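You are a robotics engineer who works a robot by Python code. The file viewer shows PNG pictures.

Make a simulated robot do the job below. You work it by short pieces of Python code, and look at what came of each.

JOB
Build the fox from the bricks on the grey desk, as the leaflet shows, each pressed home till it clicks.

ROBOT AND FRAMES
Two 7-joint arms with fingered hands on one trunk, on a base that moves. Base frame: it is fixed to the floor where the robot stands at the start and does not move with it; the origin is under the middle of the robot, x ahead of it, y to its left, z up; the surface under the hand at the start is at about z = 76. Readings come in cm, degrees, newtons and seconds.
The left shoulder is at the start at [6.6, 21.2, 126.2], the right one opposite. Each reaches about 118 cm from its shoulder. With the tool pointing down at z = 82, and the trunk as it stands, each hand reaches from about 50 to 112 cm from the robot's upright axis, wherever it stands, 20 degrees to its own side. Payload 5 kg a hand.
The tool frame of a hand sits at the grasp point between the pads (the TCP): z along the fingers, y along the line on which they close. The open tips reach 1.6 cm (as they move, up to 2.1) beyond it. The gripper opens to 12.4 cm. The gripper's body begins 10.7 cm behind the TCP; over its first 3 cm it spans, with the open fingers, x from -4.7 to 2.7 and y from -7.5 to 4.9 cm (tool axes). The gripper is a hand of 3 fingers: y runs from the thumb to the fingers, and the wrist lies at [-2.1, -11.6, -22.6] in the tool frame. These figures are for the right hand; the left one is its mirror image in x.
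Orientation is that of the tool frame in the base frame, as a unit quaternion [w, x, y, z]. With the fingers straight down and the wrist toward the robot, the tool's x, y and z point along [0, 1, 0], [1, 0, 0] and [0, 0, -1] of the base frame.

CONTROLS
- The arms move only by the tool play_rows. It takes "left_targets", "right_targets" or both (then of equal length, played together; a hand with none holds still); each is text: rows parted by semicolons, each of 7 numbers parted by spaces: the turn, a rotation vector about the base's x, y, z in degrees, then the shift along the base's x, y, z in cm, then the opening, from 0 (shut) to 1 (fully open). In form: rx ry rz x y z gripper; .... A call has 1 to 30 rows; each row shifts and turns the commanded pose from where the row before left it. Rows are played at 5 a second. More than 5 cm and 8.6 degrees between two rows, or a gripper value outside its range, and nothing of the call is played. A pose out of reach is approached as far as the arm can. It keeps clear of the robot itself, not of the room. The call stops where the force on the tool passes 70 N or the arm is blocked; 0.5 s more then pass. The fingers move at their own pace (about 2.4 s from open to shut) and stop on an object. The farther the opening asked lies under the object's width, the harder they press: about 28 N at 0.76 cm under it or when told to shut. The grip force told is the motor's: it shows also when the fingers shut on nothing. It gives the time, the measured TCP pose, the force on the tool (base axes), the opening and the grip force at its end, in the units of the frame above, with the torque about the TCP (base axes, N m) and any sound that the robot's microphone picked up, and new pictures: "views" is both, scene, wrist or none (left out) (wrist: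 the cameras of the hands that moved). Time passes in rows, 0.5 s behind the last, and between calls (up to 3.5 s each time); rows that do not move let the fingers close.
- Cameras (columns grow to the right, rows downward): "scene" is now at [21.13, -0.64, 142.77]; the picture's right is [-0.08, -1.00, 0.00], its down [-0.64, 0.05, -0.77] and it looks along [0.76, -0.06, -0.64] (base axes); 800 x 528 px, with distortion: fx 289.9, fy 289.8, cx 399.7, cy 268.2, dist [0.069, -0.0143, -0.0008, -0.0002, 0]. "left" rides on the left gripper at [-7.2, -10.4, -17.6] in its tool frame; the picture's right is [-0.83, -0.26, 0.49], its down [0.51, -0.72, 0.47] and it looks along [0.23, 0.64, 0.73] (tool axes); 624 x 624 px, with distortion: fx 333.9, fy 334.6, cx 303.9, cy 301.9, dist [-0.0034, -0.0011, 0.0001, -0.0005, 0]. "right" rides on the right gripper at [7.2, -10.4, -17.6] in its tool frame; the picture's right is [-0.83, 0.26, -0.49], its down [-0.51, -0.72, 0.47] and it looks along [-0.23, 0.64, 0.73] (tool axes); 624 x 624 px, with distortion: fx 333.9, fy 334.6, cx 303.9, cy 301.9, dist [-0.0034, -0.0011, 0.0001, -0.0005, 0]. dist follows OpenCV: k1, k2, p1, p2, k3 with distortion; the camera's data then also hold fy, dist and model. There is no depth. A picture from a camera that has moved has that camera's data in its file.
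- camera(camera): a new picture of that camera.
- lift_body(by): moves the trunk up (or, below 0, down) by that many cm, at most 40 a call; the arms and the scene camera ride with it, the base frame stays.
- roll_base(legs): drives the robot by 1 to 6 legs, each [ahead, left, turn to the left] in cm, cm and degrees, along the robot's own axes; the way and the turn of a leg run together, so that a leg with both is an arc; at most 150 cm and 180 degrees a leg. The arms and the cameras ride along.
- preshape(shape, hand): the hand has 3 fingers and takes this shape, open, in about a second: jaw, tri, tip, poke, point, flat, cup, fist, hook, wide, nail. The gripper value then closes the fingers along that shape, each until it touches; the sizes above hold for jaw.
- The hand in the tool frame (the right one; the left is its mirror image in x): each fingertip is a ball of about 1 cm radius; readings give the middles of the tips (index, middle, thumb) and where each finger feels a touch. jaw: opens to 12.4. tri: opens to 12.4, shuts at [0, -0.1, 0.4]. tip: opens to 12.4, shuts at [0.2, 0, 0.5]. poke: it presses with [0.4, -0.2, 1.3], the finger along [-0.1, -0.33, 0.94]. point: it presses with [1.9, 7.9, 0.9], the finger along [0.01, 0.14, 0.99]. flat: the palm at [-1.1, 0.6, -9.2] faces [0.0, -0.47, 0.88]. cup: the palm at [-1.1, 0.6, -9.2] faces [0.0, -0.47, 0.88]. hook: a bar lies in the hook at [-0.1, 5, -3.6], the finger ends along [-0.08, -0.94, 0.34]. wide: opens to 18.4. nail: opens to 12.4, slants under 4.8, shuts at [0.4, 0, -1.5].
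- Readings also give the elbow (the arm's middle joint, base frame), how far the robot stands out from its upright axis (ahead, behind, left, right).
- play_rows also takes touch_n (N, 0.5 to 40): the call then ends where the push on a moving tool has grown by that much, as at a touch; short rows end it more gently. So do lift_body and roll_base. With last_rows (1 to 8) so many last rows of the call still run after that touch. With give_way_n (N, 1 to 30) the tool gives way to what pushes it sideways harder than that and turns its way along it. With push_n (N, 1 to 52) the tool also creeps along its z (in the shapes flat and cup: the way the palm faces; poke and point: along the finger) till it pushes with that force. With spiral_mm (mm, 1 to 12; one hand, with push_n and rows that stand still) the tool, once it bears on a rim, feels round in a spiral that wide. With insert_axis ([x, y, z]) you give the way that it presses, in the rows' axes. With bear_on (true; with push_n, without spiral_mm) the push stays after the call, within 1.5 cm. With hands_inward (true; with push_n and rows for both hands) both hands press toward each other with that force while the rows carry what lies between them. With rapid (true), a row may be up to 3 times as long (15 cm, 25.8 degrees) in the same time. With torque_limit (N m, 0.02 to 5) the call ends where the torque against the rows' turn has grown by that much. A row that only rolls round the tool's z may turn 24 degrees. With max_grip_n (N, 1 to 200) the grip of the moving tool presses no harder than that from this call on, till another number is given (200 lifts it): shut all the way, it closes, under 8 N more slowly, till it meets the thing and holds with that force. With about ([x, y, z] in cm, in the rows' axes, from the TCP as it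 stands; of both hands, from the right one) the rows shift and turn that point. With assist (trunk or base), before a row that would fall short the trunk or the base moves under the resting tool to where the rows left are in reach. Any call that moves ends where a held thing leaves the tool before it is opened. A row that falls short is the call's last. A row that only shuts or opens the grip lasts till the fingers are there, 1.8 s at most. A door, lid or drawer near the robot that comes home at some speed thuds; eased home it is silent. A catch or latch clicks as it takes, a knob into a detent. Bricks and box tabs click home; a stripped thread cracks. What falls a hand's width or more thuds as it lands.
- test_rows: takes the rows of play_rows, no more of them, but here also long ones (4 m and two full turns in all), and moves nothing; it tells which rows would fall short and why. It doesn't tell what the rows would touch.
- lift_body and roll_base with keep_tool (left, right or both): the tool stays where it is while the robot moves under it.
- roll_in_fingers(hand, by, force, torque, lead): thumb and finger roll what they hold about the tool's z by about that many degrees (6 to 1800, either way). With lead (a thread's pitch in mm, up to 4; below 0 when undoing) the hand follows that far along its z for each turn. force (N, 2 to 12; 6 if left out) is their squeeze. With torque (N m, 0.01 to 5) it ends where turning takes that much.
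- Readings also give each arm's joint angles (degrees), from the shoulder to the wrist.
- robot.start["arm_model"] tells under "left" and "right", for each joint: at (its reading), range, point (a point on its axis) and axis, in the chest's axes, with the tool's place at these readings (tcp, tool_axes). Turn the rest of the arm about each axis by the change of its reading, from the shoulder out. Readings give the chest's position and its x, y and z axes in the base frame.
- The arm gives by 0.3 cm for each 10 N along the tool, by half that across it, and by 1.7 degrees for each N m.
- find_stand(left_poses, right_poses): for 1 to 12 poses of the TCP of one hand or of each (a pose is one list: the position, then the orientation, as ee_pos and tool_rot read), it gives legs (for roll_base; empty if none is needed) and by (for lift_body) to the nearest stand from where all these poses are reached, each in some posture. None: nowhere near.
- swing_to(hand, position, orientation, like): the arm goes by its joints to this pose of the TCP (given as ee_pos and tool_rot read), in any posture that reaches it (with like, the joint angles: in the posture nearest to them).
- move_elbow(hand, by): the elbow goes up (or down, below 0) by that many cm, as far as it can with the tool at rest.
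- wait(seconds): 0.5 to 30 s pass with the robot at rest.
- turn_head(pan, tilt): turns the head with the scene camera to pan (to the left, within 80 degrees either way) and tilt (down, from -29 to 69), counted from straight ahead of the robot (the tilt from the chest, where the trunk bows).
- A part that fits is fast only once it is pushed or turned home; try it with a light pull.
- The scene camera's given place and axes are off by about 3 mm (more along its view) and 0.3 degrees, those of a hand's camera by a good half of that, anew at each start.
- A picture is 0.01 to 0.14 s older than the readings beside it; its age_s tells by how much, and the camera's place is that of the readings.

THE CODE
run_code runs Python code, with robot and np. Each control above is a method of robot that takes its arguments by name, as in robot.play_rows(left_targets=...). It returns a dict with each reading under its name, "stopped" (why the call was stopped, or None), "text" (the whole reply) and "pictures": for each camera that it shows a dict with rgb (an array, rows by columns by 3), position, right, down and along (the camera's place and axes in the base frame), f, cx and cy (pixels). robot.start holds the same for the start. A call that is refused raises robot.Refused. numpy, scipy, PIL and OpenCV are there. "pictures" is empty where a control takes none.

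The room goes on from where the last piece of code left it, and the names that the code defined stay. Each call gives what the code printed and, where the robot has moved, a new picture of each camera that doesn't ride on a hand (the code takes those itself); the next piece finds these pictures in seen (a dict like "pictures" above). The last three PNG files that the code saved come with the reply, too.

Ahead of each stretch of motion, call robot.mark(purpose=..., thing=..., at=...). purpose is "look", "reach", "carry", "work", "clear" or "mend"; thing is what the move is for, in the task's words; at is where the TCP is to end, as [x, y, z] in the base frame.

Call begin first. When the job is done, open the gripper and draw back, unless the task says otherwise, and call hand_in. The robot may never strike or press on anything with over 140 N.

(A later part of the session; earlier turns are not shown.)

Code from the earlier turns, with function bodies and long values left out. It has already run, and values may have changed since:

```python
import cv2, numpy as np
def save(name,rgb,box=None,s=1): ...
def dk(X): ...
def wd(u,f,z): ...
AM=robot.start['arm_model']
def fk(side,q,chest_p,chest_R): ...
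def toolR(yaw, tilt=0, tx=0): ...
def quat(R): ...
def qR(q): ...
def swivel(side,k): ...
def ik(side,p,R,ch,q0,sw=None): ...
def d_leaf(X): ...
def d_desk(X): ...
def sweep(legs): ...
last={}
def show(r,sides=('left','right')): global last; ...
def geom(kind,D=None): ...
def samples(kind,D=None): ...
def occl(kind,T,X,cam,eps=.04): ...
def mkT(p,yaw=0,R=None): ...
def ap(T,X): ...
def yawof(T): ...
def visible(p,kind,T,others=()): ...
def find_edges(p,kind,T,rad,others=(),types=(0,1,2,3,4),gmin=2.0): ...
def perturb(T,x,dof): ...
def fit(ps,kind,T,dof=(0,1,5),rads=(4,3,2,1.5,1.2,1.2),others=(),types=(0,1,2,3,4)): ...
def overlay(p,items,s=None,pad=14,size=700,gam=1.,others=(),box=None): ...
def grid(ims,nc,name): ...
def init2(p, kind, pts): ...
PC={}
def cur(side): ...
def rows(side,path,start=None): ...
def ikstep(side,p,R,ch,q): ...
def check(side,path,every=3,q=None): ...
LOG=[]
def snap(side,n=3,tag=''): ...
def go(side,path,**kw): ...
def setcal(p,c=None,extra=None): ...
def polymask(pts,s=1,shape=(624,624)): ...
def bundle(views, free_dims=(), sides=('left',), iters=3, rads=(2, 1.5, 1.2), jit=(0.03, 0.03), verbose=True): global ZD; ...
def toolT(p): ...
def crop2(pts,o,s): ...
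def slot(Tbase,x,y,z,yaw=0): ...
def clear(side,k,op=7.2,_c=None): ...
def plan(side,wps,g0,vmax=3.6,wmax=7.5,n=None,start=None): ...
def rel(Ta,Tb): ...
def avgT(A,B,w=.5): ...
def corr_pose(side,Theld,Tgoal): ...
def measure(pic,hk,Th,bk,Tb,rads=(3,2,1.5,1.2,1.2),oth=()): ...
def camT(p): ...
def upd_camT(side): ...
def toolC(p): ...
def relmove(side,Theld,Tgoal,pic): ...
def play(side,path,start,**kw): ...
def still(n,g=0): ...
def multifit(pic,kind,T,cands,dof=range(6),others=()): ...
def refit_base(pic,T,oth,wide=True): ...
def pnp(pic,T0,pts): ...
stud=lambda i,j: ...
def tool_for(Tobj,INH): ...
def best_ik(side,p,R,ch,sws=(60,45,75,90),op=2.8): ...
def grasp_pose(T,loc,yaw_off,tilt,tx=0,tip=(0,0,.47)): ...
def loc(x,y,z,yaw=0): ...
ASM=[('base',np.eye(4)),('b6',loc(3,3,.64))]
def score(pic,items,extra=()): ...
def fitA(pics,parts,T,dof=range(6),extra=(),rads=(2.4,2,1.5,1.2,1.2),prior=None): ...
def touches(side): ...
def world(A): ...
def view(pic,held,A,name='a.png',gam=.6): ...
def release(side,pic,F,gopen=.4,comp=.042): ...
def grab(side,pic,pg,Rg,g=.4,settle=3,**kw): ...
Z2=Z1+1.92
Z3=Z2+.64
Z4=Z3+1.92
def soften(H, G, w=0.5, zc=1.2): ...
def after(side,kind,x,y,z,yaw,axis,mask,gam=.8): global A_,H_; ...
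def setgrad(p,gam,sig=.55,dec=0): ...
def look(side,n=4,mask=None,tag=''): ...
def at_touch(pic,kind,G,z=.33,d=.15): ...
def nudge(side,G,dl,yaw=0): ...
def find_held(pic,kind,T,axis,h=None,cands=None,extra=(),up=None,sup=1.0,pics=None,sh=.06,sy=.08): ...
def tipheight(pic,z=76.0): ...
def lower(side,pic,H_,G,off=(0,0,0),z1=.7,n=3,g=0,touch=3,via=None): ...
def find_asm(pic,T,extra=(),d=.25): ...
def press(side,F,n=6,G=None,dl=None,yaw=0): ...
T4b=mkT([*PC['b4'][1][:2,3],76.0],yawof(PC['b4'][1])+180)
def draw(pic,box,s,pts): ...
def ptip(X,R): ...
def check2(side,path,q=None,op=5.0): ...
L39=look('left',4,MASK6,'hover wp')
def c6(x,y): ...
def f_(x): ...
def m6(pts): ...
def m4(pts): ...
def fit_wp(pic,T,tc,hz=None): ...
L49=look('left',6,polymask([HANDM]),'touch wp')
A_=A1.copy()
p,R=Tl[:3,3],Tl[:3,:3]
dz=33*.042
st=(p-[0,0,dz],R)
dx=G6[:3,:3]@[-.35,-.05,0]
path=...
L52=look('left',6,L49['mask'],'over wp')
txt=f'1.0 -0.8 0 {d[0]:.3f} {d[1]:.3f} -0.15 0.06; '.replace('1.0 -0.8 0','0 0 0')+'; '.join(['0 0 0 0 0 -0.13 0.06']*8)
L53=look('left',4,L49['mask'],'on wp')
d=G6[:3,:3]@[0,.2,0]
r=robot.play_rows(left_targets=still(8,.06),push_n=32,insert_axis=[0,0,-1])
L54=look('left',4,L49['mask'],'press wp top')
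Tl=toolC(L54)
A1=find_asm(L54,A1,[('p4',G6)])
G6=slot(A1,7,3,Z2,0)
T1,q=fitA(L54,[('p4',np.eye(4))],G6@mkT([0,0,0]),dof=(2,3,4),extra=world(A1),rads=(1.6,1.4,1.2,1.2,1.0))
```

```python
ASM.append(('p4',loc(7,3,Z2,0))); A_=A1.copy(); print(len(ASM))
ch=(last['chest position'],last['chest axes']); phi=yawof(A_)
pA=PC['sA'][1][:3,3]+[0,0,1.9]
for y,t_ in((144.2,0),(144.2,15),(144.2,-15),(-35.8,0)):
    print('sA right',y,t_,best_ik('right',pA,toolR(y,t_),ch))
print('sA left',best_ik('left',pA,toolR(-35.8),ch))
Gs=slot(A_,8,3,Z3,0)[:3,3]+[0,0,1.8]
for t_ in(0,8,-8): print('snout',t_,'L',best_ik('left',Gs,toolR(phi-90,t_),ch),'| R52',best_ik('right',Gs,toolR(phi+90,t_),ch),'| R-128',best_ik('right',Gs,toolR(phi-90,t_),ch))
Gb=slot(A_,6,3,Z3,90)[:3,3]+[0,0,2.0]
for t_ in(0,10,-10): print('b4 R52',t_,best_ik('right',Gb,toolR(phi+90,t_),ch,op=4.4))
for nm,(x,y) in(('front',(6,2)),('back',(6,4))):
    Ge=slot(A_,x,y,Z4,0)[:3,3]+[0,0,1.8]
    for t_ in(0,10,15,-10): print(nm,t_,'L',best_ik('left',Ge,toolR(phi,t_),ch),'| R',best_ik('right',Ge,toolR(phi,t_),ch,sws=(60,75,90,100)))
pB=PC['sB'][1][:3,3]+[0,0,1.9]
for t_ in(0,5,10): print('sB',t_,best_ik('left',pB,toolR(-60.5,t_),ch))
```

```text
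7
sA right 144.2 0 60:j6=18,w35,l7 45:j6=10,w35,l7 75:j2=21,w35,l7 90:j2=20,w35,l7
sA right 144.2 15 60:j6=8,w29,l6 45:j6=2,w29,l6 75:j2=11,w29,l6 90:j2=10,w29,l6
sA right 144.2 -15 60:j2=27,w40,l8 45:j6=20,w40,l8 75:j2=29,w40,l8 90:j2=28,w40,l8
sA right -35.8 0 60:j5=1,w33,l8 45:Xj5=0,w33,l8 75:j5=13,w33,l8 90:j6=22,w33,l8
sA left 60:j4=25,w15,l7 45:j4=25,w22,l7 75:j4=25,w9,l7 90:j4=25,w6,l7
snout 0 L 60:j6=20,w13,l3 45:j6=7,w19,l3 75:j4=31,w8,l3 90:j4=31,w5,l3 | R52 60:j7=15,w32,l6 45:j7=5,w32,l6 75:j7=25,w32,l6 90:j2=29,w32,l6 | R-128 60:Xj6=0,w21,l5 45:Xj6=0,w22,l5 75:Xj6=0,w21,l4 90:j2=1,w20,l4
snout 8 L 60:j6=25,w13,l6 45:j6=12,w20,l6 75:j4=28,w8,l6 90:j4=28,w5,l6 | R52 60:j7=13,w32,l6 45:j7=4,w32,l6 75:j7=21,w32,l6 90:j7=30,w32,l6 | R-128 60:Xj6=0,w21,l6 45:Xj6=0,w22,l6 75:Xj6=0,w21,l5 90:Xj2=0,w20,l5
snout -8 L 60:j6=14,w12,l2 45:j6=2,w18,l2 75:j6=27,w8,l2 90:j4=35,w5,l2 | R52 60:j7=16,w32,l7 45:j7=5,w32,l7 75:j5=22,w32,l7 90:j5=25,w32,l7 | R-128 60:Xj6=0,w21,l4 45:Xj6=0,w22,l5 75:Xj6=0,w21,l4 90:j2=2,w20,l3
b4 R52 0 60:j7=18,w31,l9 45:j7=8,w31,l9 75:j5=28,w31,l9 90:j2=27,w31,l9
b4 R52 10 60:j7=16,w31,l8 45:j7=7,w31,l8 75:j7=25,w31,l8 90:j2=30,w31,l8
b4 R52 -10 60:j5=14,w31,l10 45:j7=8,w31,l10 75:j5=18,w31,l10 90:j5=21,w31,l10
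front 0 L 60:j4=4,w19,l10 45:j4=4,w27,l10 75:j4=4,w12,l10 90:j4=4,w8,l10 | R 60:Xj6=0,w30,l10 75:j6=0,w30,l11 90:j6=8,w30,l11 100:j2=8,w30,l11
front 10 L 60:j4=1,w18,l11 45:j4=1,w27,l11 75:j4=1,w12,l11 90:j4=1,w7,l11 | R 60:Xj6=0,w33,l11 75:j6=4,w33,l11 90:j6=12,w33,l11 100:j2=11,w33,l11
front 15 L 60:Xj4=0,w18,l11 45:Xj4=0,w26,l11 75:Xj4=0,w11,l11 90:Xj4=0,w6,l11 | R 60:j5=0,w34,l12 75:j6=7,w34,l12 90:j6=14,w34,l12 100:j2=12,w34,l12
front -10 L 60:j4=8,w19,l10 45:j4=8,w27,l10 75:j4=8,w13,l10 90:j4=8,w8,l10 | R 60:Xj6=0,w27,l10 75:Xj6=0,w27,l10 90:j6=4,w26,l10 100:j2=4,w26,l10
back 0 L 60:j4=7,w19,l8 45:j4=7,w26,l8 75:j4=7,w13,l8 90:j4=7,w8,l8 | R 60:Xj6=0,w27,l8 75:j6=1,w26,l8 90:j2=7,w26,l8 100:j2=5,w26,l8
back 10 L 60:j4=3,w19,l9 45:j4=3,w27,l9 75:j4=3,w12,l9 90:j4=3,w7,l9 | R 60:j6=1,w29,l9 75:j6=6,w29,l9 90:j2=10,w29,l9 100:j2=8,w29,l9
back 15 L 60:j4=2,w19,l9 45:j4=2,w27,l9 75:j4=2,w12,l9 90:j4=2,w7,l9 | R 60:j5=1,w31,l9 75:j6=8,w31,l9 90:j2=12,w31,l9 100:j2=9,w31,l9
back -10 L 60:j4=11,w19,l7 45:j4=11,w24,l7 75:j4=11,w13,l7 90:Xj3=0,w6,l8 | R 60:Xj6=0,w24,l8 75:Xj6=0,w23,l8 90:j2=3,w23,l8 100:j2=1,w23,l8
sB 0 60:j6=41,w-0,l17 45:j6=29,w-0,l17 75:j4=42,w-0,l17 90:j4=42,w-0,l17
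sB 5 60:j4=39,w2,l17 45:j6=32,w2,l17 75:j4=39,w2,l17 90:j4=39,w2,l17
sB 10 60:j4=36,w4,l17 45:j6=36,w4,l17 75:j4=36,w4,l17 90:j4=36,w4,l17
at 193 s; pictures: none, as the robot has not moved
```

```python
TsB=PC['sB'][1].copy(); TsB[2,3]=76.0
b=multifit(L39,'sl',TsB,[np.r_[a,bb_,0,0,0,0] for a in(0,.25,-.25) for bb_ in(0,.25,-.25)],dof=(0,1,5)); print([(round(x[0],1),rel(TsB,x[1])) for x in b[:3]]); TsB=b[0][1]; PC['sB'][1]=TsB
pgB,RgB=grasp_pose(TsB,(0,0,1.3),90,6)
p,R=Tl[:3,3],Tl[:3,:3]; dz=29.5*.042; st=(p-[0,0,dz],R)
pre=[(p-[0,0,dz*.5],R,.06),(p+[0,0,.2],R,.06)]
s1=(p+[0,0,.2],R)
path=pre+plan('left',[(p+[0,0,2.5],R,.06),(wd(12,25,84.5),toolR(-90,0),.06),(pgB+[0,0,3.2],RgB,.06)],.06,start=s1)
q_=check('left',path,every=3)
robot.mark(purpose='clear',thing='white 2x4 plate',at=(p+[0,0,2.5]).round(1).tolist())
```

```text
[(133.1, (array([ 0.114, -0.038,  0.   ]), array([ 0.  ,  0.  , -0.45]))), (132.8, (array([ 0.114, -0.038,  0.   ]), array([ 0.  ,  0.  , -0.44]))), (132.0, (array([ 0.114, -0.038,  0.   ]), array([ 0.  ,  0.  , -0.45])))]
   0 [14.9, 37.5, 79.8] err 0.0 sw 79 [51.0, 64.0, -43.0, 110.0, 100.0, -86.0, -73.0] {'wall': (7.6, 'elbow'), 'leaf': (1.9, 'wrist'), 'desk': (6.8, 'knuck')}
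   3 [14.9, 37.3, 83.2] err 0.0 sw 79 [52.0, 66.0, -41.0, 112.0, 102.0, -84.0, -70.0] {'wall': (6.8, 'elbow'), 'leaf': (3.5, 'wrist'), 'desk': (10.2, 'knuck')}
   6 [13.4, 30.7, 84.3] err 0.0 sw 95 [40.0, 81.0, -34.0, 114.0, 109.0, -62.0, -67.0] {'wall': (4.9, 'elbow'), 'leaf': (7.8, 'wrist'), 'desk': (11.6, 'knuck')}
   9 [11.1, 21.8, 84.2] err 0.0 sw 117 [31.0, 98.0, -39.0, 113.0, 127.0, -36.0, -74.0] {'wall': (5.1, 'elbow'), 'leaf': (8.7, 'knuck'), 'desk': (11.6, 'knuck')}
   12 [8.2, 12.8, 81.3] err 0.0 sw 128 [34.0, 102.0, -51.0, 108.0, 141.0, -19.0, -80.0] {'wall': (2.6, 'wrist'), 'leaf': (15.5, 'hand'), 'desk': (8.7, 'knuck')}
   13 [7.9, 12.0, 81.0] err 0.0 sw 128 [35.0, 102.0, -52.0, 108.0, 142.0, -18.0, -80.0] {'wall': (2.2, 'wrist'), 'leaf': (16.1, 'hand'), 'desk': (8.3, 'knuck')}
  worst {'wall': (2.2, 'wrist', 13), 'leaf': (1.9, 'wrist', 0), 'desk': (6.8, 'knuck', 0)} rows 14
at 193 s; pictures: none, as the robot has not moved
```

```python
print(AM['left']['range'])
for (f_,y_) in((25,-90),(30,-75),(32,-60),(30,-45),(20,-110),(25,-60)):
    path=pre+plan('left',[(p+[0,0,2.5],R,.06),(wd(13,f_,85),toolR(y_,0),.06),(pgB+[0,0,3.2],RgB,.06)],.06,start=s1)
    o=check2('left',path,op=2.0); print(f_,y_,len(path),o[0].round(0),o[1],o[3])
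```

```text
[[-66.0, 170.0], [-23.0, 147.0], [-147.0, 147.0], [2.0, 144.0], [-164.0, 164.0], [-115.0, 115.0], [-172.0, 172.0]]
25 -90 14 [ 35. 102. -53. 108. 142. -18. -80.] {'wall': (2.2, 'wrist', 13), 'leaf': (1.9, 'wrist', 0), 'desk': (6.8, 'knuck', 0)} 128
30 -75 18 [ 43. 101. -59. 108. 136. -20. -75.] {'wall': (2.2, 'wrist', 17), 'leaf': (1.9, 'wrist', 0), 'desk': (6.8, 'knuck', 0)} 126
32 -60 20 [ 47. 101. -62. 108. 133. -20. -73.] {'wall': (2.2, 'wrist', 19), 'leaf': (1.9, 'wrist', 0), 'desk': (6.8, 'knuck', 0)} 125
30 -45 22 [ 49. 100. -63. 108. 133. -21. -73.] {'wall': (2.2, 'wrist', 21), 'leaf': (1.9, 'wrist', 0), 'desk': (6.8, 'knuck', 0)} 124
20 -110 17 [ 32. 103. -50. 108. 145. -18. -83.] {'wall': (0.1, 'wrist', 12), 'leaf': (1.9, 'wrist', 0), 'desk': (6.8, 'knuck', 0)} 130
25 -60 18 [ 45. 101. -61. 108. 134. -20. -74.] {'wall': (2.2, 'wrist', 17), 'leaf': (1.9, 'wrist', 0), 'desk': (6.8, 'knuck', 0)} 125
at 193 s; pictures: none, as the robot has not moved
```

```python
path=pre+plan('left',[(p+[0,0,2.5],R,.06),(wd(12,25,84.5),toolR(-90,0),.06),(pgB+[0,0,3.2],RgB,.06)],.06,start=s1)
Ge=slot(A_,6,4,Z4,-90); pe,Re=grasp_pose(Ge,(0,0,1.3),90,6)
back=plan('left',[(pgB,RgB,0),(pgB+[0,0,3],RgB,0),(wd(12,26,87),toolR(-45,6),0),(pe+[0,0,1.3],Re,0)],0,start=(pgB+[0,0,3.2],RgB))
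for sw in(79,72,66,60):
    q0,e=ik('left',p,R,ch,last['left_joint angles'],sw)
    o=check2('left',path,q=q0,op=2.0); o2=check2('left',back,q=o[0],op=2.6)
    print(sw,'->',o[3],o[0].round(0),o[1]['wall'],'->',o2[3],o2[0].round(0),o2[1],o2[2])
print([(i,p_['tag']) for i,p_ in enumerate(LOG)][17:36])
```

```text
79 -> 128 [ 35. 102. -53. 108. 142. -18. -80.] (2.2, 'wrist', 13) -> 158 [-18. 138. -13. 140. 162.  39. -50.] {'wall': (2.2, 'wrist', 0), 'leaf': (7.1, 'knuck', 7), 'desk': (5.4, 'knuck', 1)} 0.01
72 -> 131 [ 27. 104. -46. 108. 150. -17. -87.] (2.2, 'wrist', 13) -> 156 [-17. 136. -13. 140. 164.  38. -52.] {'wall': (2.2, 'wrist', 0), 'leaf': (7.1, 'knuck', 7), 'desk': (5.4, 'knuck', 1)} 0.11
66 -> 77 [-13.  60.  31. 108.  88. -58. -51.] (2.2, 'wrist', 13) -> 73 [ -1.  61.   8. 140.  40. -65.  21.] {'wall': (2.2, 'wrist', 0), 'leaf': (7.1, 'knuck', 7), 'desk': (5.4, 'knuck', 1)} 0.01
60 -> 64 [ -3.  51.  31. 108.  81. -69. -53.] (2.2, 'wrist', 13) -> 55 [  4.  45.  12. 140.  41. -76.   7.] {'wall': (2.2, 'wrist', 0), 'leaf': (7.1, 'knuck', 7), 'desk': (5.4, 'knuck', 1)} 0.01
[(17, 'grip black'), (18, 'black over site'), (19, 'black touch'), (20, 'black pressed'), (21, 'black pressed'), (22, ''), (23, 'regrip'), (24, 'black pressed'), (25, 'hover tail'), (26, 'grip tail'), (27, 'tail over site'), (28, 'tail touch'), (29, 'pressed'), (30, 'hover sC'), (31, 'wait'), (32, 'grip sC'), (33, 'sC over site'), (34, ''), (35, 'sC touch')]
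at 193 s; pictures: none, as the robot has not moved
```

```python
pl=p+[0,0,3.5]
qa,e=ikstep('left',pl,R,ch,last['left_joint angles'])
for tgt,Rt_ in((pgB+[0,0,3.4],RgB),):
    qb,e=ik('left',tgt,Rt_,ch,[-8,55,31,108,85,-63,-52],66); print(qa.round(0),qb.round(0),e)
    for t_ in np.linspace(0,1,11):
        k=fk('left',qa+(qb-qa)*t_,*ch); print(round(t_,1),dk(k['tcp'])[0].tolist(),round(np.degrees(np.arctan2(k['R'][1,1],k['R'][0,1]))),k['R'][:,2].round(2),round(swivel('left',k)),clear('left',k,2.0))
```

```text
[ 53.  65. -41. 112. 103. -88. -71.] [ -4.  52.  31. 108.  83. -67. -52.] 1.5371505958327456e-11
0.0 [14.9, 37.5, 83.9] -128 [-0.12  0.14 -0.98] 78 {'wall': (6.9, 'elbow'), 'leaf': (3.6, 'wrist'), 'desk': (10.9, 'knuck')}
0.1 [16.2, 37.0, 83.5] -122 [-0.1   0.1  -0.99] 75 {'wall': (7.7, 'elbow'), 'leaf': (2.9, 'wrist'), 'desk': (10.6, 'knuck')}
0.2 [17.2, 36.0, 83.0] -117 [-0.09  0.06 -0.99] 73 {'wall': (8.5, 'elbow'), 'leaf': (2.4, 'wrist'), 'desk': (10.3, 'knuck')}
0.3 [17.8, 34.6, 82.6] -110 [-0.06  0.03 -1.  ] 71 {'wall': (9.4, 'elbow'), 'leaf': (2.4, 'wrist'), 'desk': (10.0, 'knuck')}
0.4 [18.0, 32.7, 82.2] -104 [-0.04  0.   -1.  ] 69 {'wall': (10.3, 'elbow'), 'leaf': (3.3, 'wrist'), 'desk': (9.7, 'knuck')}
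0.5 [17.8, 30.2, 81.8] -97 [-0.02 -0.02 -1.  ] 67 {'wall': (11.3, 'elbow'), 'leaf': (4.5, 'knuck'), 'desk': (9.3, 'knuck')}
0.6 [17.1, 27.3, 81.4] -90 [ 0.   -0.02 -1.  ] 66 {'wall': (11.2, 'wrist'), 'leaf': (3.3, 'knuck'), 'desk': (9.0, 'knuck')}
0.7 [15.8, 24.0, 81.1] -83 [ 0.03 -0.02 -1.  ] 65 {'wall': (8.9, 'wrist'), 'leaf': (4.4, 'knuck'), 'desk': (8.7, 'knuck')}
0.8 [13.8, 20.3, 80.9] -76 [ 0.05 -0.01 -1.  ] 65 {'wall': (6.6, 'wrist'), 'leaf': (7.6, 'knuck'), 'desk': (8.4, 'knuck')}
0.9 [11.2, 16.2, 80.9] -68 [ 0.07  0.02 -1.  ] 65 {'wall': (4.3, 'wrist'), 'leaf': (11.6, 'hand'), 'desk': (8.3, 'knuck')}
1.0 [7.9, 12.0, 81.2] -61 [ 0.09  0.05 -0.99] 66 {'wall': (2.2, 'wrist'), 'leaf': (16.1, 'hand'), 'desk': (8.5, 'knuck')}
at 193 s; pictures: none, as the robot has not moved
```

```python
p2=wd(12.8,36,85.3); R2_=toolR(-120,-5)
path=pre+plan('left',[(p+[0,0,2.0],R,.06),(p2,R2_,.06)],.06,start=s1)
robot.mark(purpose='clear',thing='white 2x4 plate',at=p2.round(1).tolist())
r=play('left',path,st)
qa=np.array(last['left_joint angles']); ch=(last['chest position'],last['chest axes'])
tgt=pgB+[0,0,3.4]; qb,e=ik('left',tgt,RgB,ch,[-8,55,31,108,85,-63,-52],66)
ok=True
for t_ in np.linspace(0,1,11):
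    k=fk('left',qa+(qb-qa)*t_,*ch); c_=clear('left',k,2.0); ok&=c_['wall'][0]>2 and c_['leaf'][0]>2.5
print('ok',ok)
if ok:
    robot.mark(purpose='reach',thing='orange slope for the back ear',at=pgB.round(1).tolist())
    r=robot.swing_to(hand='left',position=tgt.round(2).tolist(),orientation=[float(a) for a in quat(RgB)],like=qb.round(1).tolist()); show(r,['left'])
    print(cur('left')[0]-tgt)
```

```text
t 194.2 stopped: stopped in row 5 (left hand): the held thing left the tool; the commanded pose is now the measured one | base [1.89, -24.81, -17.5] chest [6.43, -26.85, 127.25]
left pos [56.75, -9.25, 81.62] dk [15.1, 36.9, 81.6] yaw -127.84 z [-0.12, 0.142, -0.983] F [-0.8, 0.3, -0.3] T [0.04, 0.03, 0.0] w 0.7 g 0.0
   q [51.8, 64.6, -41.3, 111.0, 100.8, -86.8, -72.1] sw 78 {'wall': (7.0, 'elbow'), 'leaf': (2.4, 'wrist'), 'desk': (8.6, 'knuck')} tips [[-0.59, 1.3, -1.44], [1.28, -0.38, -5.64], [-0.19, -1.46, -1.64]]
  >> left joints allow a turn about the tool's z of: [130.0, -160.0]
  >> stopped in row 5 (left hand): the held thing left the tool; the commanded pose is now the measured one
ok False
at 194 s; pictures: scene
```

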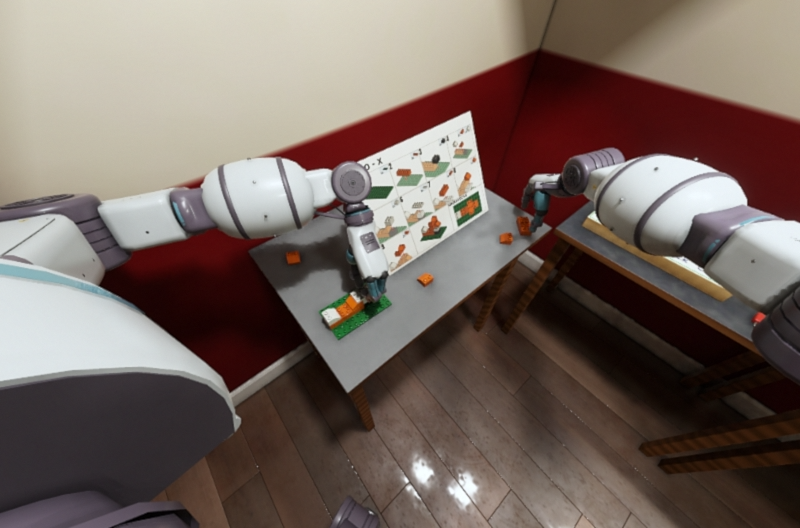

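```python
L55=look('left',4,L49['mask'],'off wp'); Tl=toolC(L55)
A1=find_asm(L55,A_); G6=slot(A1,7,3,Z2,0)
T1,q=fitA(L55,[('p4',np.eye(4))],G6,dof=(2,3,4),extra=world(A1)[:-1],rads=(1.6,1.4,1.2,1.2,1.0)); print('   z,tilt',q,rel(G6,T1))
A_=A1.copy(); print(dk(A_[:3,3]),yawof(A_))
save('a.png',(255*(L55['rgb']/255.)**.55).astype(np.uint8),(255,280,475,500),5)
```

```text
asm [794, 792, 790, 400, 346] 796 (1547, 0.31) (array([0.08 , 0.28 , 0.019]), array([ 0.06,  0.15, -0.04]))
   z,tilt (160, 0.28) (array([ 0.   , -0.   , -0.047]), array([ 0.65, -0.  ,  0.  ]))
[[12.4 36.5 76. ]] -37.457785695621205
at 194 s; pictures: a.png
```

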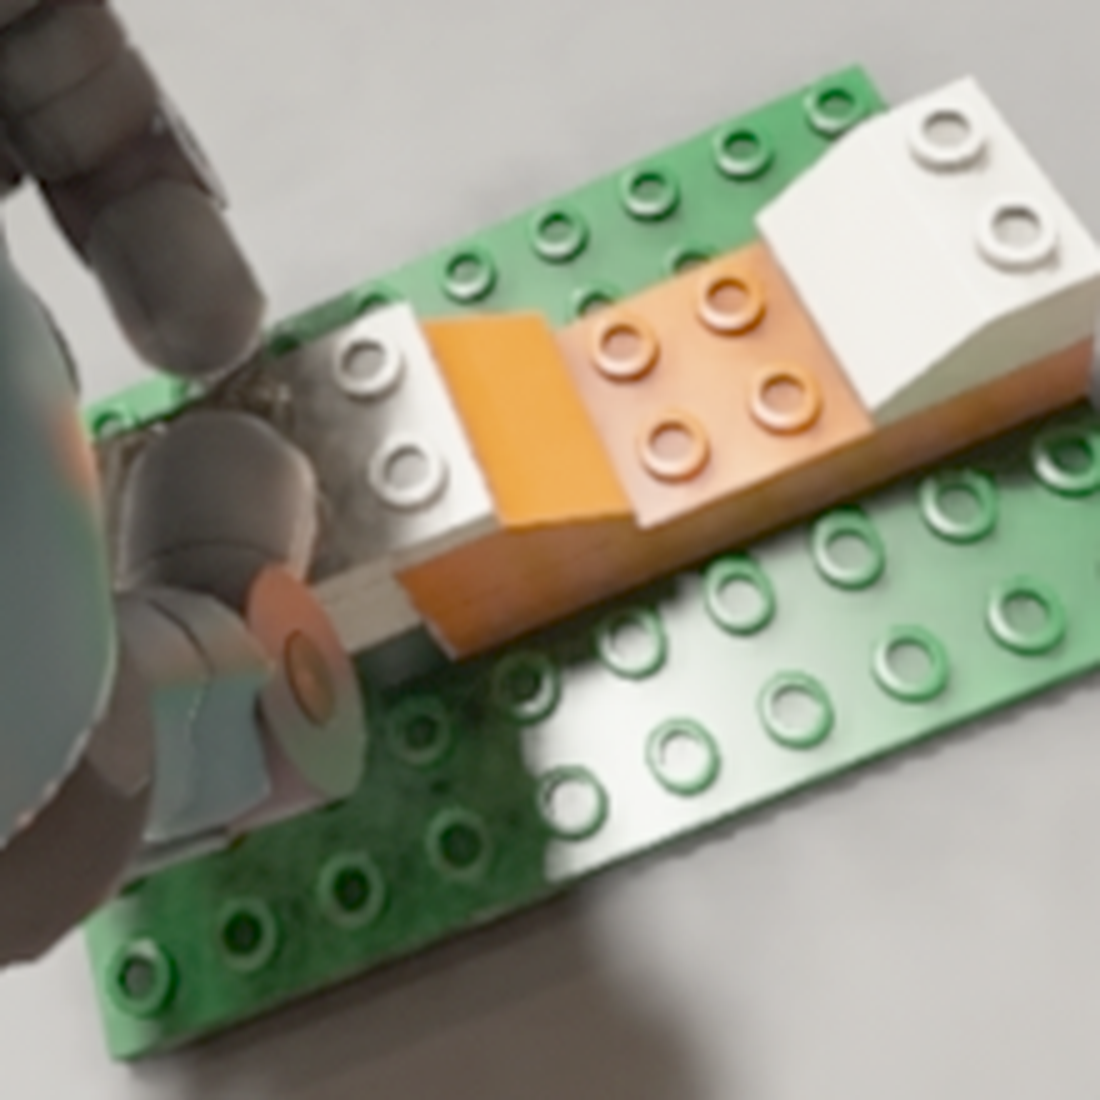

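```python
st=(Tl[:3,3],Tl[:3,:3])
path=plan('left',[(st[0]+[0,0,1.2],st[1],.06),(p2,R2_,.06)],.06,start=st)
r=play('left',path,st)
qa=np.array(last['left_joint angles']); ch=(last['chest position'],last['chest axes'])
qb,e=ik('left',tgt,RgB,ch,[-8,55,31,108,85,-63,-52],66)
cs=[clear('left',fk('left',qa+(qb-qa)*t_,*ch),2.0) for t_ in np.linspace(0,1,11)]
ok=min(c_['wall'][0] for c_ in cs)>2 and min(c_['leaf'][0] for c_ in cs)>2.5 and r['stopped'] is None
print('ok',ok,quat(RgB),qR(quat(RgB))@RgB.T)
if ok:
    robot.mark(purpose='reach',thing='orange slope for the back ear',at=pgB.round(1).tolist())
    r=robot.swing_to(hand='left',position=tgt.round(2).tolist(),orientation=[float(a) for a in quat(RgB)],like=qb.round(1).tolist()); show(r,['left'])
    print(cur('left')[0]-tgt)
```

```text
t 195.5 stopped: None | base [1.9, -24.81, -17.6] chest [6.3, -26.78, 127.26]
left pos [55.25, -7.45, 85.27] dk [12.8, 36.3, 85.3] yaw -120.42 z [-0.076, 0.048, -0.996] F [0.9, 1.1, -0.4] T [0.01, 0.01, -0.02] w 0.69 g 0.1
   q [45.1, 74.3, -35.7, 117.3, 106.7, -75.3, -71.9] sw 86 {'wall': (5.3, 'elbow'), 'leaf': (6.2, 'wrist'), 'desk': (12.5, 'knuck')} tips [[-0.59, 1.3, -1.44], [1.28, -0.38, -5.64], [-0.19, -1.46, -1.64]]
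  >> left joints allow a turn about the tool's z of: [140.0, -160.0]
ok True [-0.013124144975447012, 0.9667207281064151, 0.2504236041860658, 0.050663686546941894] [[ 1.00000000e+00  5.28258144e-17  1.28391724e-17]
 [-5.65319653e-17  1.00000000e+00 -1.84724555e-19]
 [-7.52774956e-18 -4.55250241e-18  1.00000000e+00]]
t 199.1 stopped: None | base [1.89, -24.81, -17.5] chest [6.26, -26.74, 127.27]
left pos [65.12, 15.16, 81.15] dk [7.9, 12.1, 81.2] yaw -61.24 z [0.091, 0.046, -0.995] F [-0.1, -0.1, 0.1] T [-0.01, -0.01, 0.05] w 0.69 g 0.0
   q [-4.6, 52.4, 31.6, 108.1, 82.9, -67.3, -52.4] sw 66 {'wall': (2.1, 'wrist'), 'leaf': (16.1, 'hand'), 'desk': (8.5, 'knuck')} tips [[-0.59, 1.3, -1.44], [1.28, -0.38, -5.64], [-0.19, -1.46, -1.64]]
[-0.11020063 -0.08935673 -0.01742529]
at 199 s; pictures: scene
```

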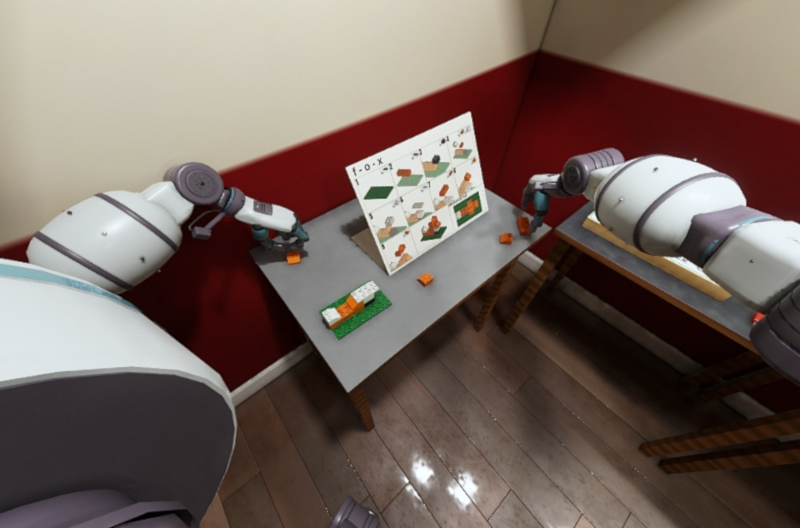

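```python
R14=look('right',8,None,'hover b4'); Tr=toolC(R14)
R14['mask']=polymask([[(623,230),(440,195),(380,205),(310,300),(318,328),(335,330),(322,385),(310,415),(285,420),(262,435),(256,460),(275,475),(320,482),(623,560)]])
T4b=T4b.copy(); T4b[2,3]=76.0
b=multifit(R14,'b4',T4b,[np.r_[a,bb_,0,0,0,c_] for a in(0,.25,-.25) for bb_ in(0,.25,-.25) for c_ in(0,)],dof=(0,1,5)); print([(round(x[0],1),rel(T4b,x[1]),x[2]) for x in b[:4]])
Tb4=b[0][1]
b2=multifit(R14,'b4',Tb4,[np.zeros(6)],dof=(0,1,2,5)); print(round(b2[0][0],1),rel(Tb4,b2[0][1]),b2[0][2])
print(dk(Tb4[:3,3]),yawof(Tb4),'tips',ap(np.linalg.inv(Tb4)@Tr,R14['tips'][[0,2]]).round(2))
grid([overlay(R14,[('b4',Tb4)],gam=.6,size=800,pad=25),overlay(R14,[('b4',b2[0][1])],gam=.6,size=800,pad=25)],2,'a.png')
```

```text
[(205.5, (array([-0.344, -0.029,  0.   ]), array([0.  , 0.  , 0.05])), (335, 0.37)), (120.3, (array([-0.144, -0.027,  0.   ]), array([0.  , 0.  , 0.05])), (240, 0.48)), (102.0, (array([ 0.327, -0.025,  0.   ]), array([0.  , 0.  , 0.21])), (212, 0.4)), (78.7, (array([-0.321,  0.219,  0.   ]), array([0.  , 0.  , 0.97])), (212, 0.5))]
211.4 (array([-0.055,  0.032,  0.102]), array([0.  , 0.  , 0.04])) (338, 0.37)
[[69.2 47.  76. ]] 12.611473137914466 tips [[ 5.58 -0.13  4.31]
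 [-4.61 -0.23  4.58]]
at 199 s; pictures: a.png
```

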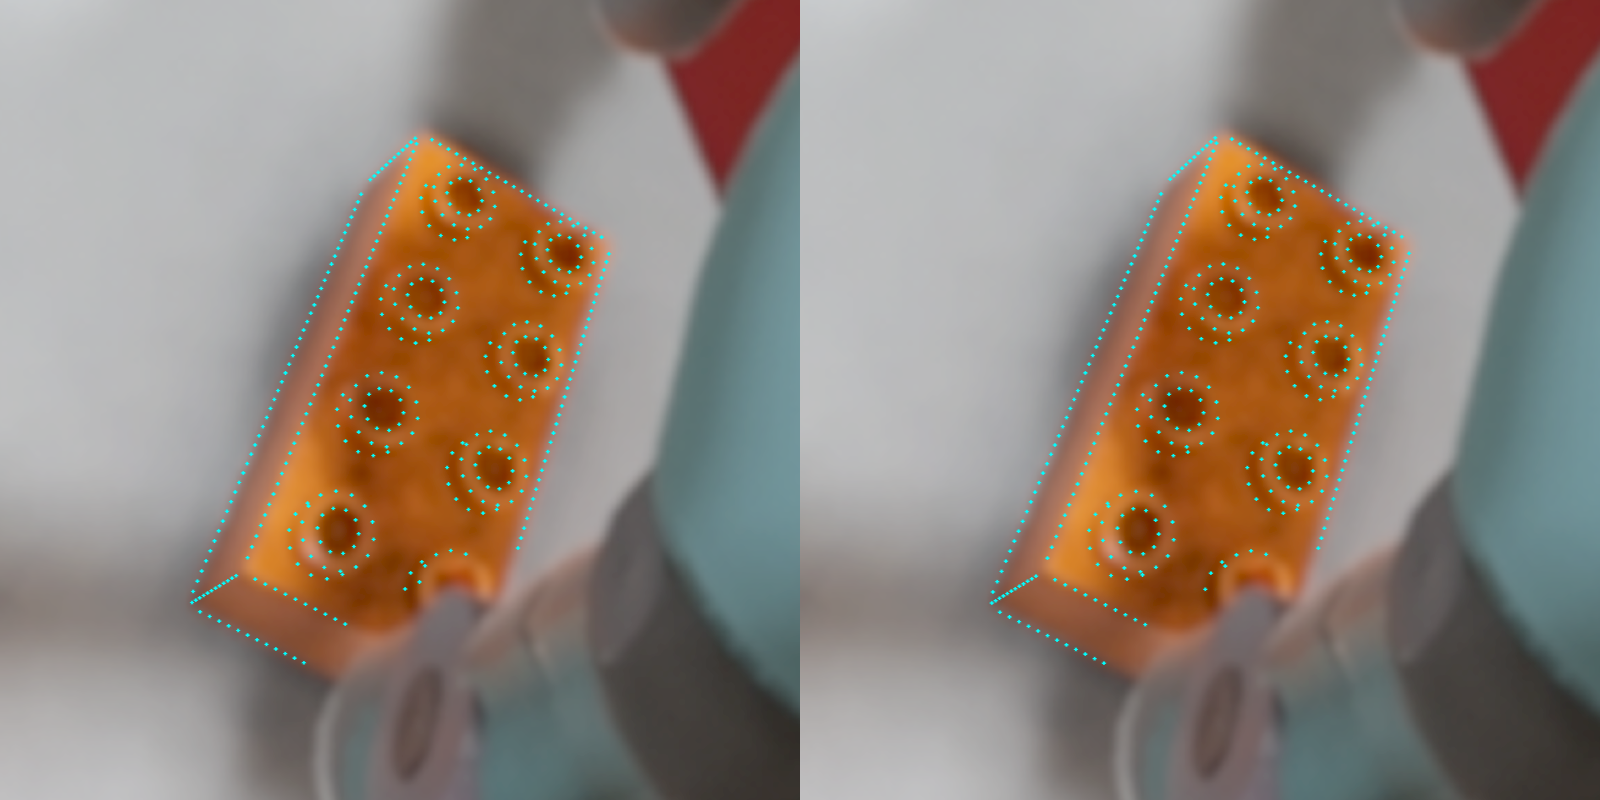

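```python
Tb4=b2[0][1]; PC['b4'][1]=Tb4
pg,Rg=grasp_pose(Tb4,(0,0,1.38),0,0,tip=(0.02,-.05,.5))
print(check2('right',[(pg,Rg,0)]))
robot.mark(purpose='reach',thing='orange 2x4 brick',at=pg.round(1).tolist())
r=grab('right',R14,pg,Rg,g=.64,max_grip_n=200)
R15=look('right',6,None,'grip b4'); Tr=toolC(R15)
print('tips',ap(np.linalg.inv(Tb4)@Tr,R15['tips'][[0,2]]).round(2))
grid([overlay(R15,[('b4',Tb4)],gam=.6,size=800,pad=25),cv2.resize(R15['rgb'][260:480,200:420],(800,800),interpolation=cv2.INTER_CUBIC)],2,'a.png')
```

```text
(array([ 100.04103432,    9.82810548,  -97.09394463,   48.32335522,
       -104.54932406,   36.87104923, -164.51954935]), {'wall': (41.3, 'knuck', 0), 'leaf': (10.0, 'knuck', 0), 'desk': (5.5, 'knuck', 0)}, np.float64(0.0), 93, [63.0, 57.0, 100.5], [37.3, 90.7, 113.7])
t 202.1 stopped: None | base [1.89, -24.81, -17.5] chest [6.3, -26.77, 127.3]
right pos [95.05, -48.45, 77.99] dk [69.0, 46.8, 78.0] yaw 12.5 z [-0.003, -0.003, -1.0] F [0.3, -0.7, -0.2] T [0.03, 0.01, -0.01] w 5.51 g 27.9
   q [100.1, 9.7, -97.2, 48.3, -104.7, 37.1, -164.1] sw 93 {'wall': (41.7, 'knuck'), 'leaf': (10.2, 'knuck'), 'desk': (5.5, 'knuck')} tips [[0.15, 3.68, 0.6], [-1.12, -0.33, -6.96], [0.02, -4.0, 0.42]]
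  >> left_mean force: [-0.07, 0.01, 0.11]
  >> right_mean force: [-0.05, -0.1, -0.23]
  >> right_touch: [[0.11, 3.17, 0.48], -, [-0.02, -3.26, 0.41]]
  >> right joints allow a turn about the tool's z of: [80.0, 0.0]
tips [[ 3.76  0.32  1.39]
 [-3.92  0.2   1.6 ]]
at 202 s; pictures: scene, a.png
```

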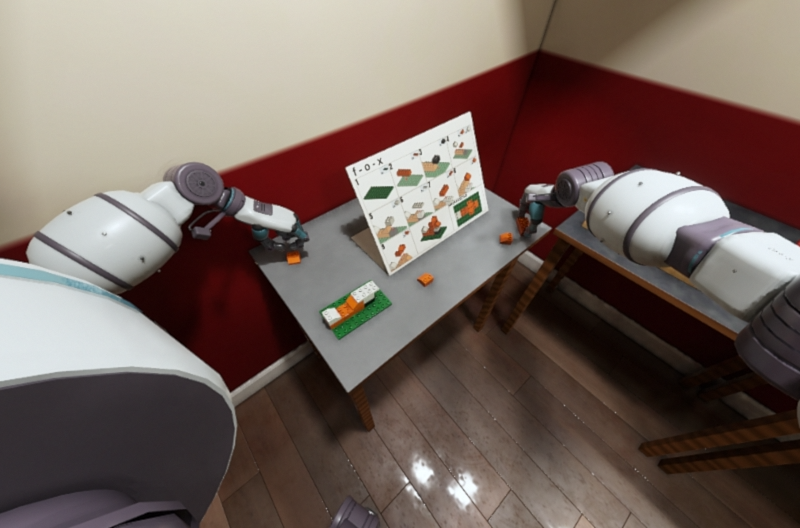

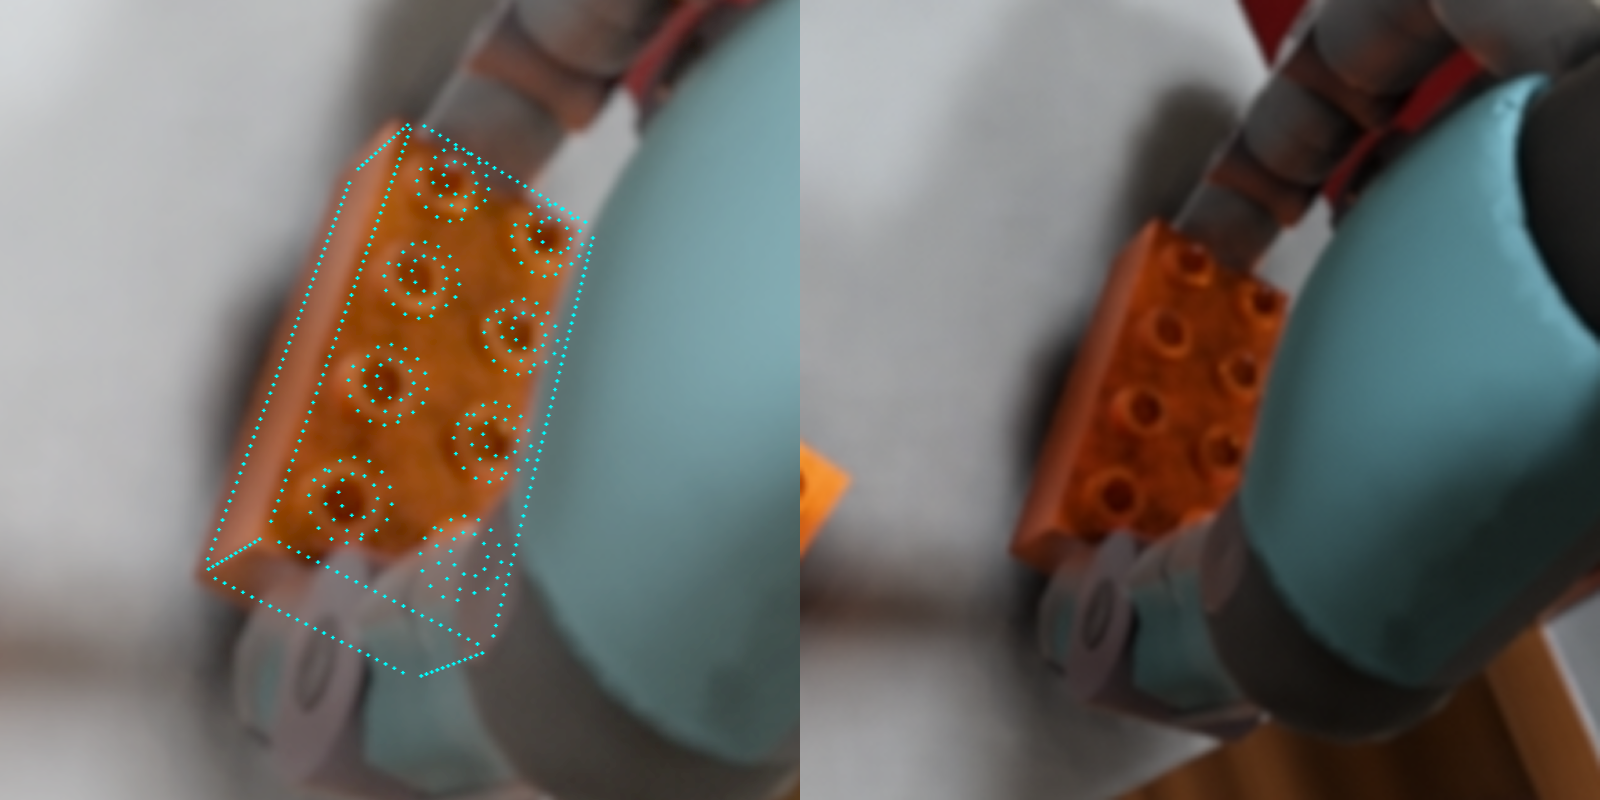

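```python
def c8(x,y): return (200+(x-800+.5)*220/800-.5,260+(y+.5)*220/800-.5)
MASKR4=polymask([[(623,230),(440,195),(380,205)]+[c8(*a) for a in[(1300,0),(1170,215),(1172,232),(1250,280),(1262,255),(1300,265),(1265,330),(1232,440),(1232,505),(1180,510),(1140,535),(1120,522),(1075,545),(1035,600),(1035,660),(1090,715),(1260,745)]]+[(320,482),(623,560)]])
R15['mask']=MASKR4
b=multifit(R15,'b4',Tb4,[np.r_[a,bb_,0,0,0,0] for a in(0,.15,-.15) for bb_ in(0,.15,-.15)],dof=(0,1,5)); print([(round(x[0],1),rel(Tb4,x[1]),x[2]) for x in b[:2]])
Tg=b[0][1]; print('tips',ap(np.linalg.inv(Tg)@Tr,R15['tips'][[0,2]]).round(2))
INH4=np.linalg.inv(Tr)@Tg
G7=slot(A_,6,3,Z3,90); pt,Rt=tool_for(G7,INH4); st=(Tr[:3,3],Tr[:3,:3])
wps=[(st[0]+[0,0,3.0],st[1],0),(wd(45,47,84),toolR(30),0),(wd(20,42,85.2),toolR(50),0),(pt+[0,0,1.4],Rt,0)]
path=plan('right',wps,0,start=st)
q_=check('right',path,every=3)
print(robot.test_rows(right_targets=rows('right',path,st))['text'])
```

```text
[(101.8, (array([-0.144,  0.15 ,  0.   ]), array([0.  , 0.  , 0.75])), (220, 0.48)), (101.7, (array([-0.144,  0.15 ,  0.   ]), array([0.  , 0.  , 0.73])), (220, 0.47))]
tips [[ 3.91  0.11  1.39]
 [-3.78  0.1   1.6 ]]
   0 [69.0, 46.9, 79.4] err 0.0 sw 93 [101.0, 10.0, -97.0, 50.0, -105.0, 38.0, -163.0] {'wall': (42.1, 'knuck'), 'leaf': (11.0, 'knuck'), 'desk': (6.9, 'knuck')}
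   3 [64.6, 46.9, 82.7] err 0.0 sw 94 [104.0, 15.0, -98.0, 62.0, -107.0, 40.0, -161.0] {'wall': (41.9, 'knuck'), 'leaf': (12.1, 'knuck'), 'desk': (10.2, 'knuck')}
   6 [51.2, 47.0, 83.7] err 0.0 sw 95 [105.0, 21.0, -101.0, 86.0, -118.0, 42.0, -147.0] {'wall': (41.8, 'knuck'), 'leaf': (12.4, 'knuck'), 'desk': (11.2, 'knuck')}
   9 [39.6, 46.7, 84.4] err 0.0 sw 94 [105.0, 23.0, -102.0, 100.0, -125.0, 45.0, -141.0] {'wall': (41.4, 'knuck'), 'leaf': (12.5, 'knuck'), 'desk': (11.9, 'knuck')}
   12 [28.6, 44.8, 85.0] err 0.0 sw 92 [104.0, 19.0, -102.0, 109.0, -129.0, 49.0, -137.0] {'wall': (39.4, 'knuck'), 'leaf': (11.0, 'knuck'), 'desk': (12.5, 'knuck')}
   15 [19.0, 41.5, 85.2] err 0.0 sw 90 [103.0, 12.0, -103.0, 112.0, -132.0, 51.0, -135.0] {'wall': (36.1, 'knuck'), 'leaf': (9.3, 'knuck'), 'desk': (12.7, 'knuck')}
   18 [14.0, 36.4, 84.5] err 0.0 sw 88 [101.0, 5.0, -102.0, 108.0, -133.0, 53.0, -133.0] {'wall': (31.0, 'knuck'), 'leaf': (9.2, 'knuck'), 'desk': (12.0, 'knuck')}
  worst {'wall': (31.0, 'knuck', 18), 'leaf': (8.9, 'knuck', 16), 'desk': (6.9, 'knuck', 0)} rows 19
every row is in reach
right fingertips at the last pose, as now bent (base frame): [[58.4, -5.2, 84.0], [56.8, -9.3, 91.3], [53.7, -11.3, 84.0]]
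at 202 s; pictures: scene
```

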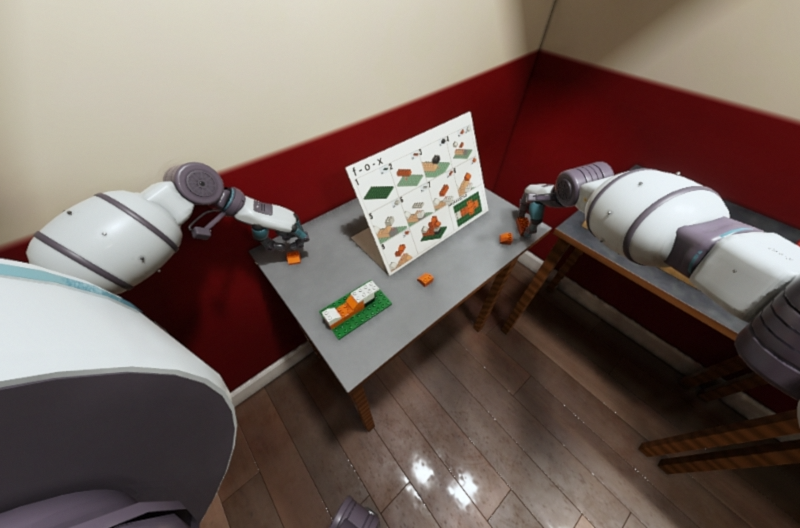

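```python
robot.mark(purpose='carry',thing='orange 2x4 brick',at=pt.round(1).tolist())
r=play('right',path,st)
R16=look('right',8,MASKR4,'b4 over site'); Tr=toolC(R16); H_=Tr@INH4
A1=find_asm(R16,A_,[('b4',H_)])
H1=find_held(R16,'b4',H_,0,h=1.5)
G7=slot(A1,6,3,Z3,90); print('rel to goal',rel(G7,H1),'pred',rel(G7,H_))
view(R16,('b4',H1),A1,gam=.7)
```

```text
t 206.4 stopped: None | base [1.89, -24.81, -17.6] chest [6.27, -26.83, 127.24]
right pos [55.85, -8.25, 84.53] dk [13.8, 36.6, 84.5] yaw 51.72 z [-0.004, 0.001, -1.0] F [-0.6, -0.2, 0.6] T [0.0, 0.01, 0.0] w 5.31 g 27.9
   q [101.1, 4.9, -101.7, 107.9, -133.1, 53.8, -133.9] sw 87 {'wall': (30.7, 'knuck'), 'leaf': (9.0, 'knuck'), 'desk': (12.1, 'knuck')} tips [[-0.02, 3.68, 0.48], [-1.31, -0.26, -7.12], [0.1, -3.97, 0.44]]
  >> right_touch: [[0.0, 3.07, 0.53], -, [0.11, -3.28, 0.42]]
  >> right joints allow a turn about the tool's z of: [330.0, -20.0]
asm [743, 743, 742, 741, 619] 745 (1518, 0.29) (array([-0.103, -0.141,  0.134]), array([-0.09,  0.12,  0.05]))
held [160, 160, 160, 160] (240, 0.25) (array([0.012, 0.081, 0.019]), array([ 0.49,  0.48, -1.9 ])) tips [[3.88, 0.01, 1.53], [-3.77, -0.01, 1.53]]
rel to goal (array([0.07 , 0.036, 1.38 ]), array([ 0.71,  0.35, -1.83])) pred (array([ 0.058, -0.045,  1.361]), array([ 0.22, -0.13,  0.07]))
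at 206 s; pictures: scene, a.png
```

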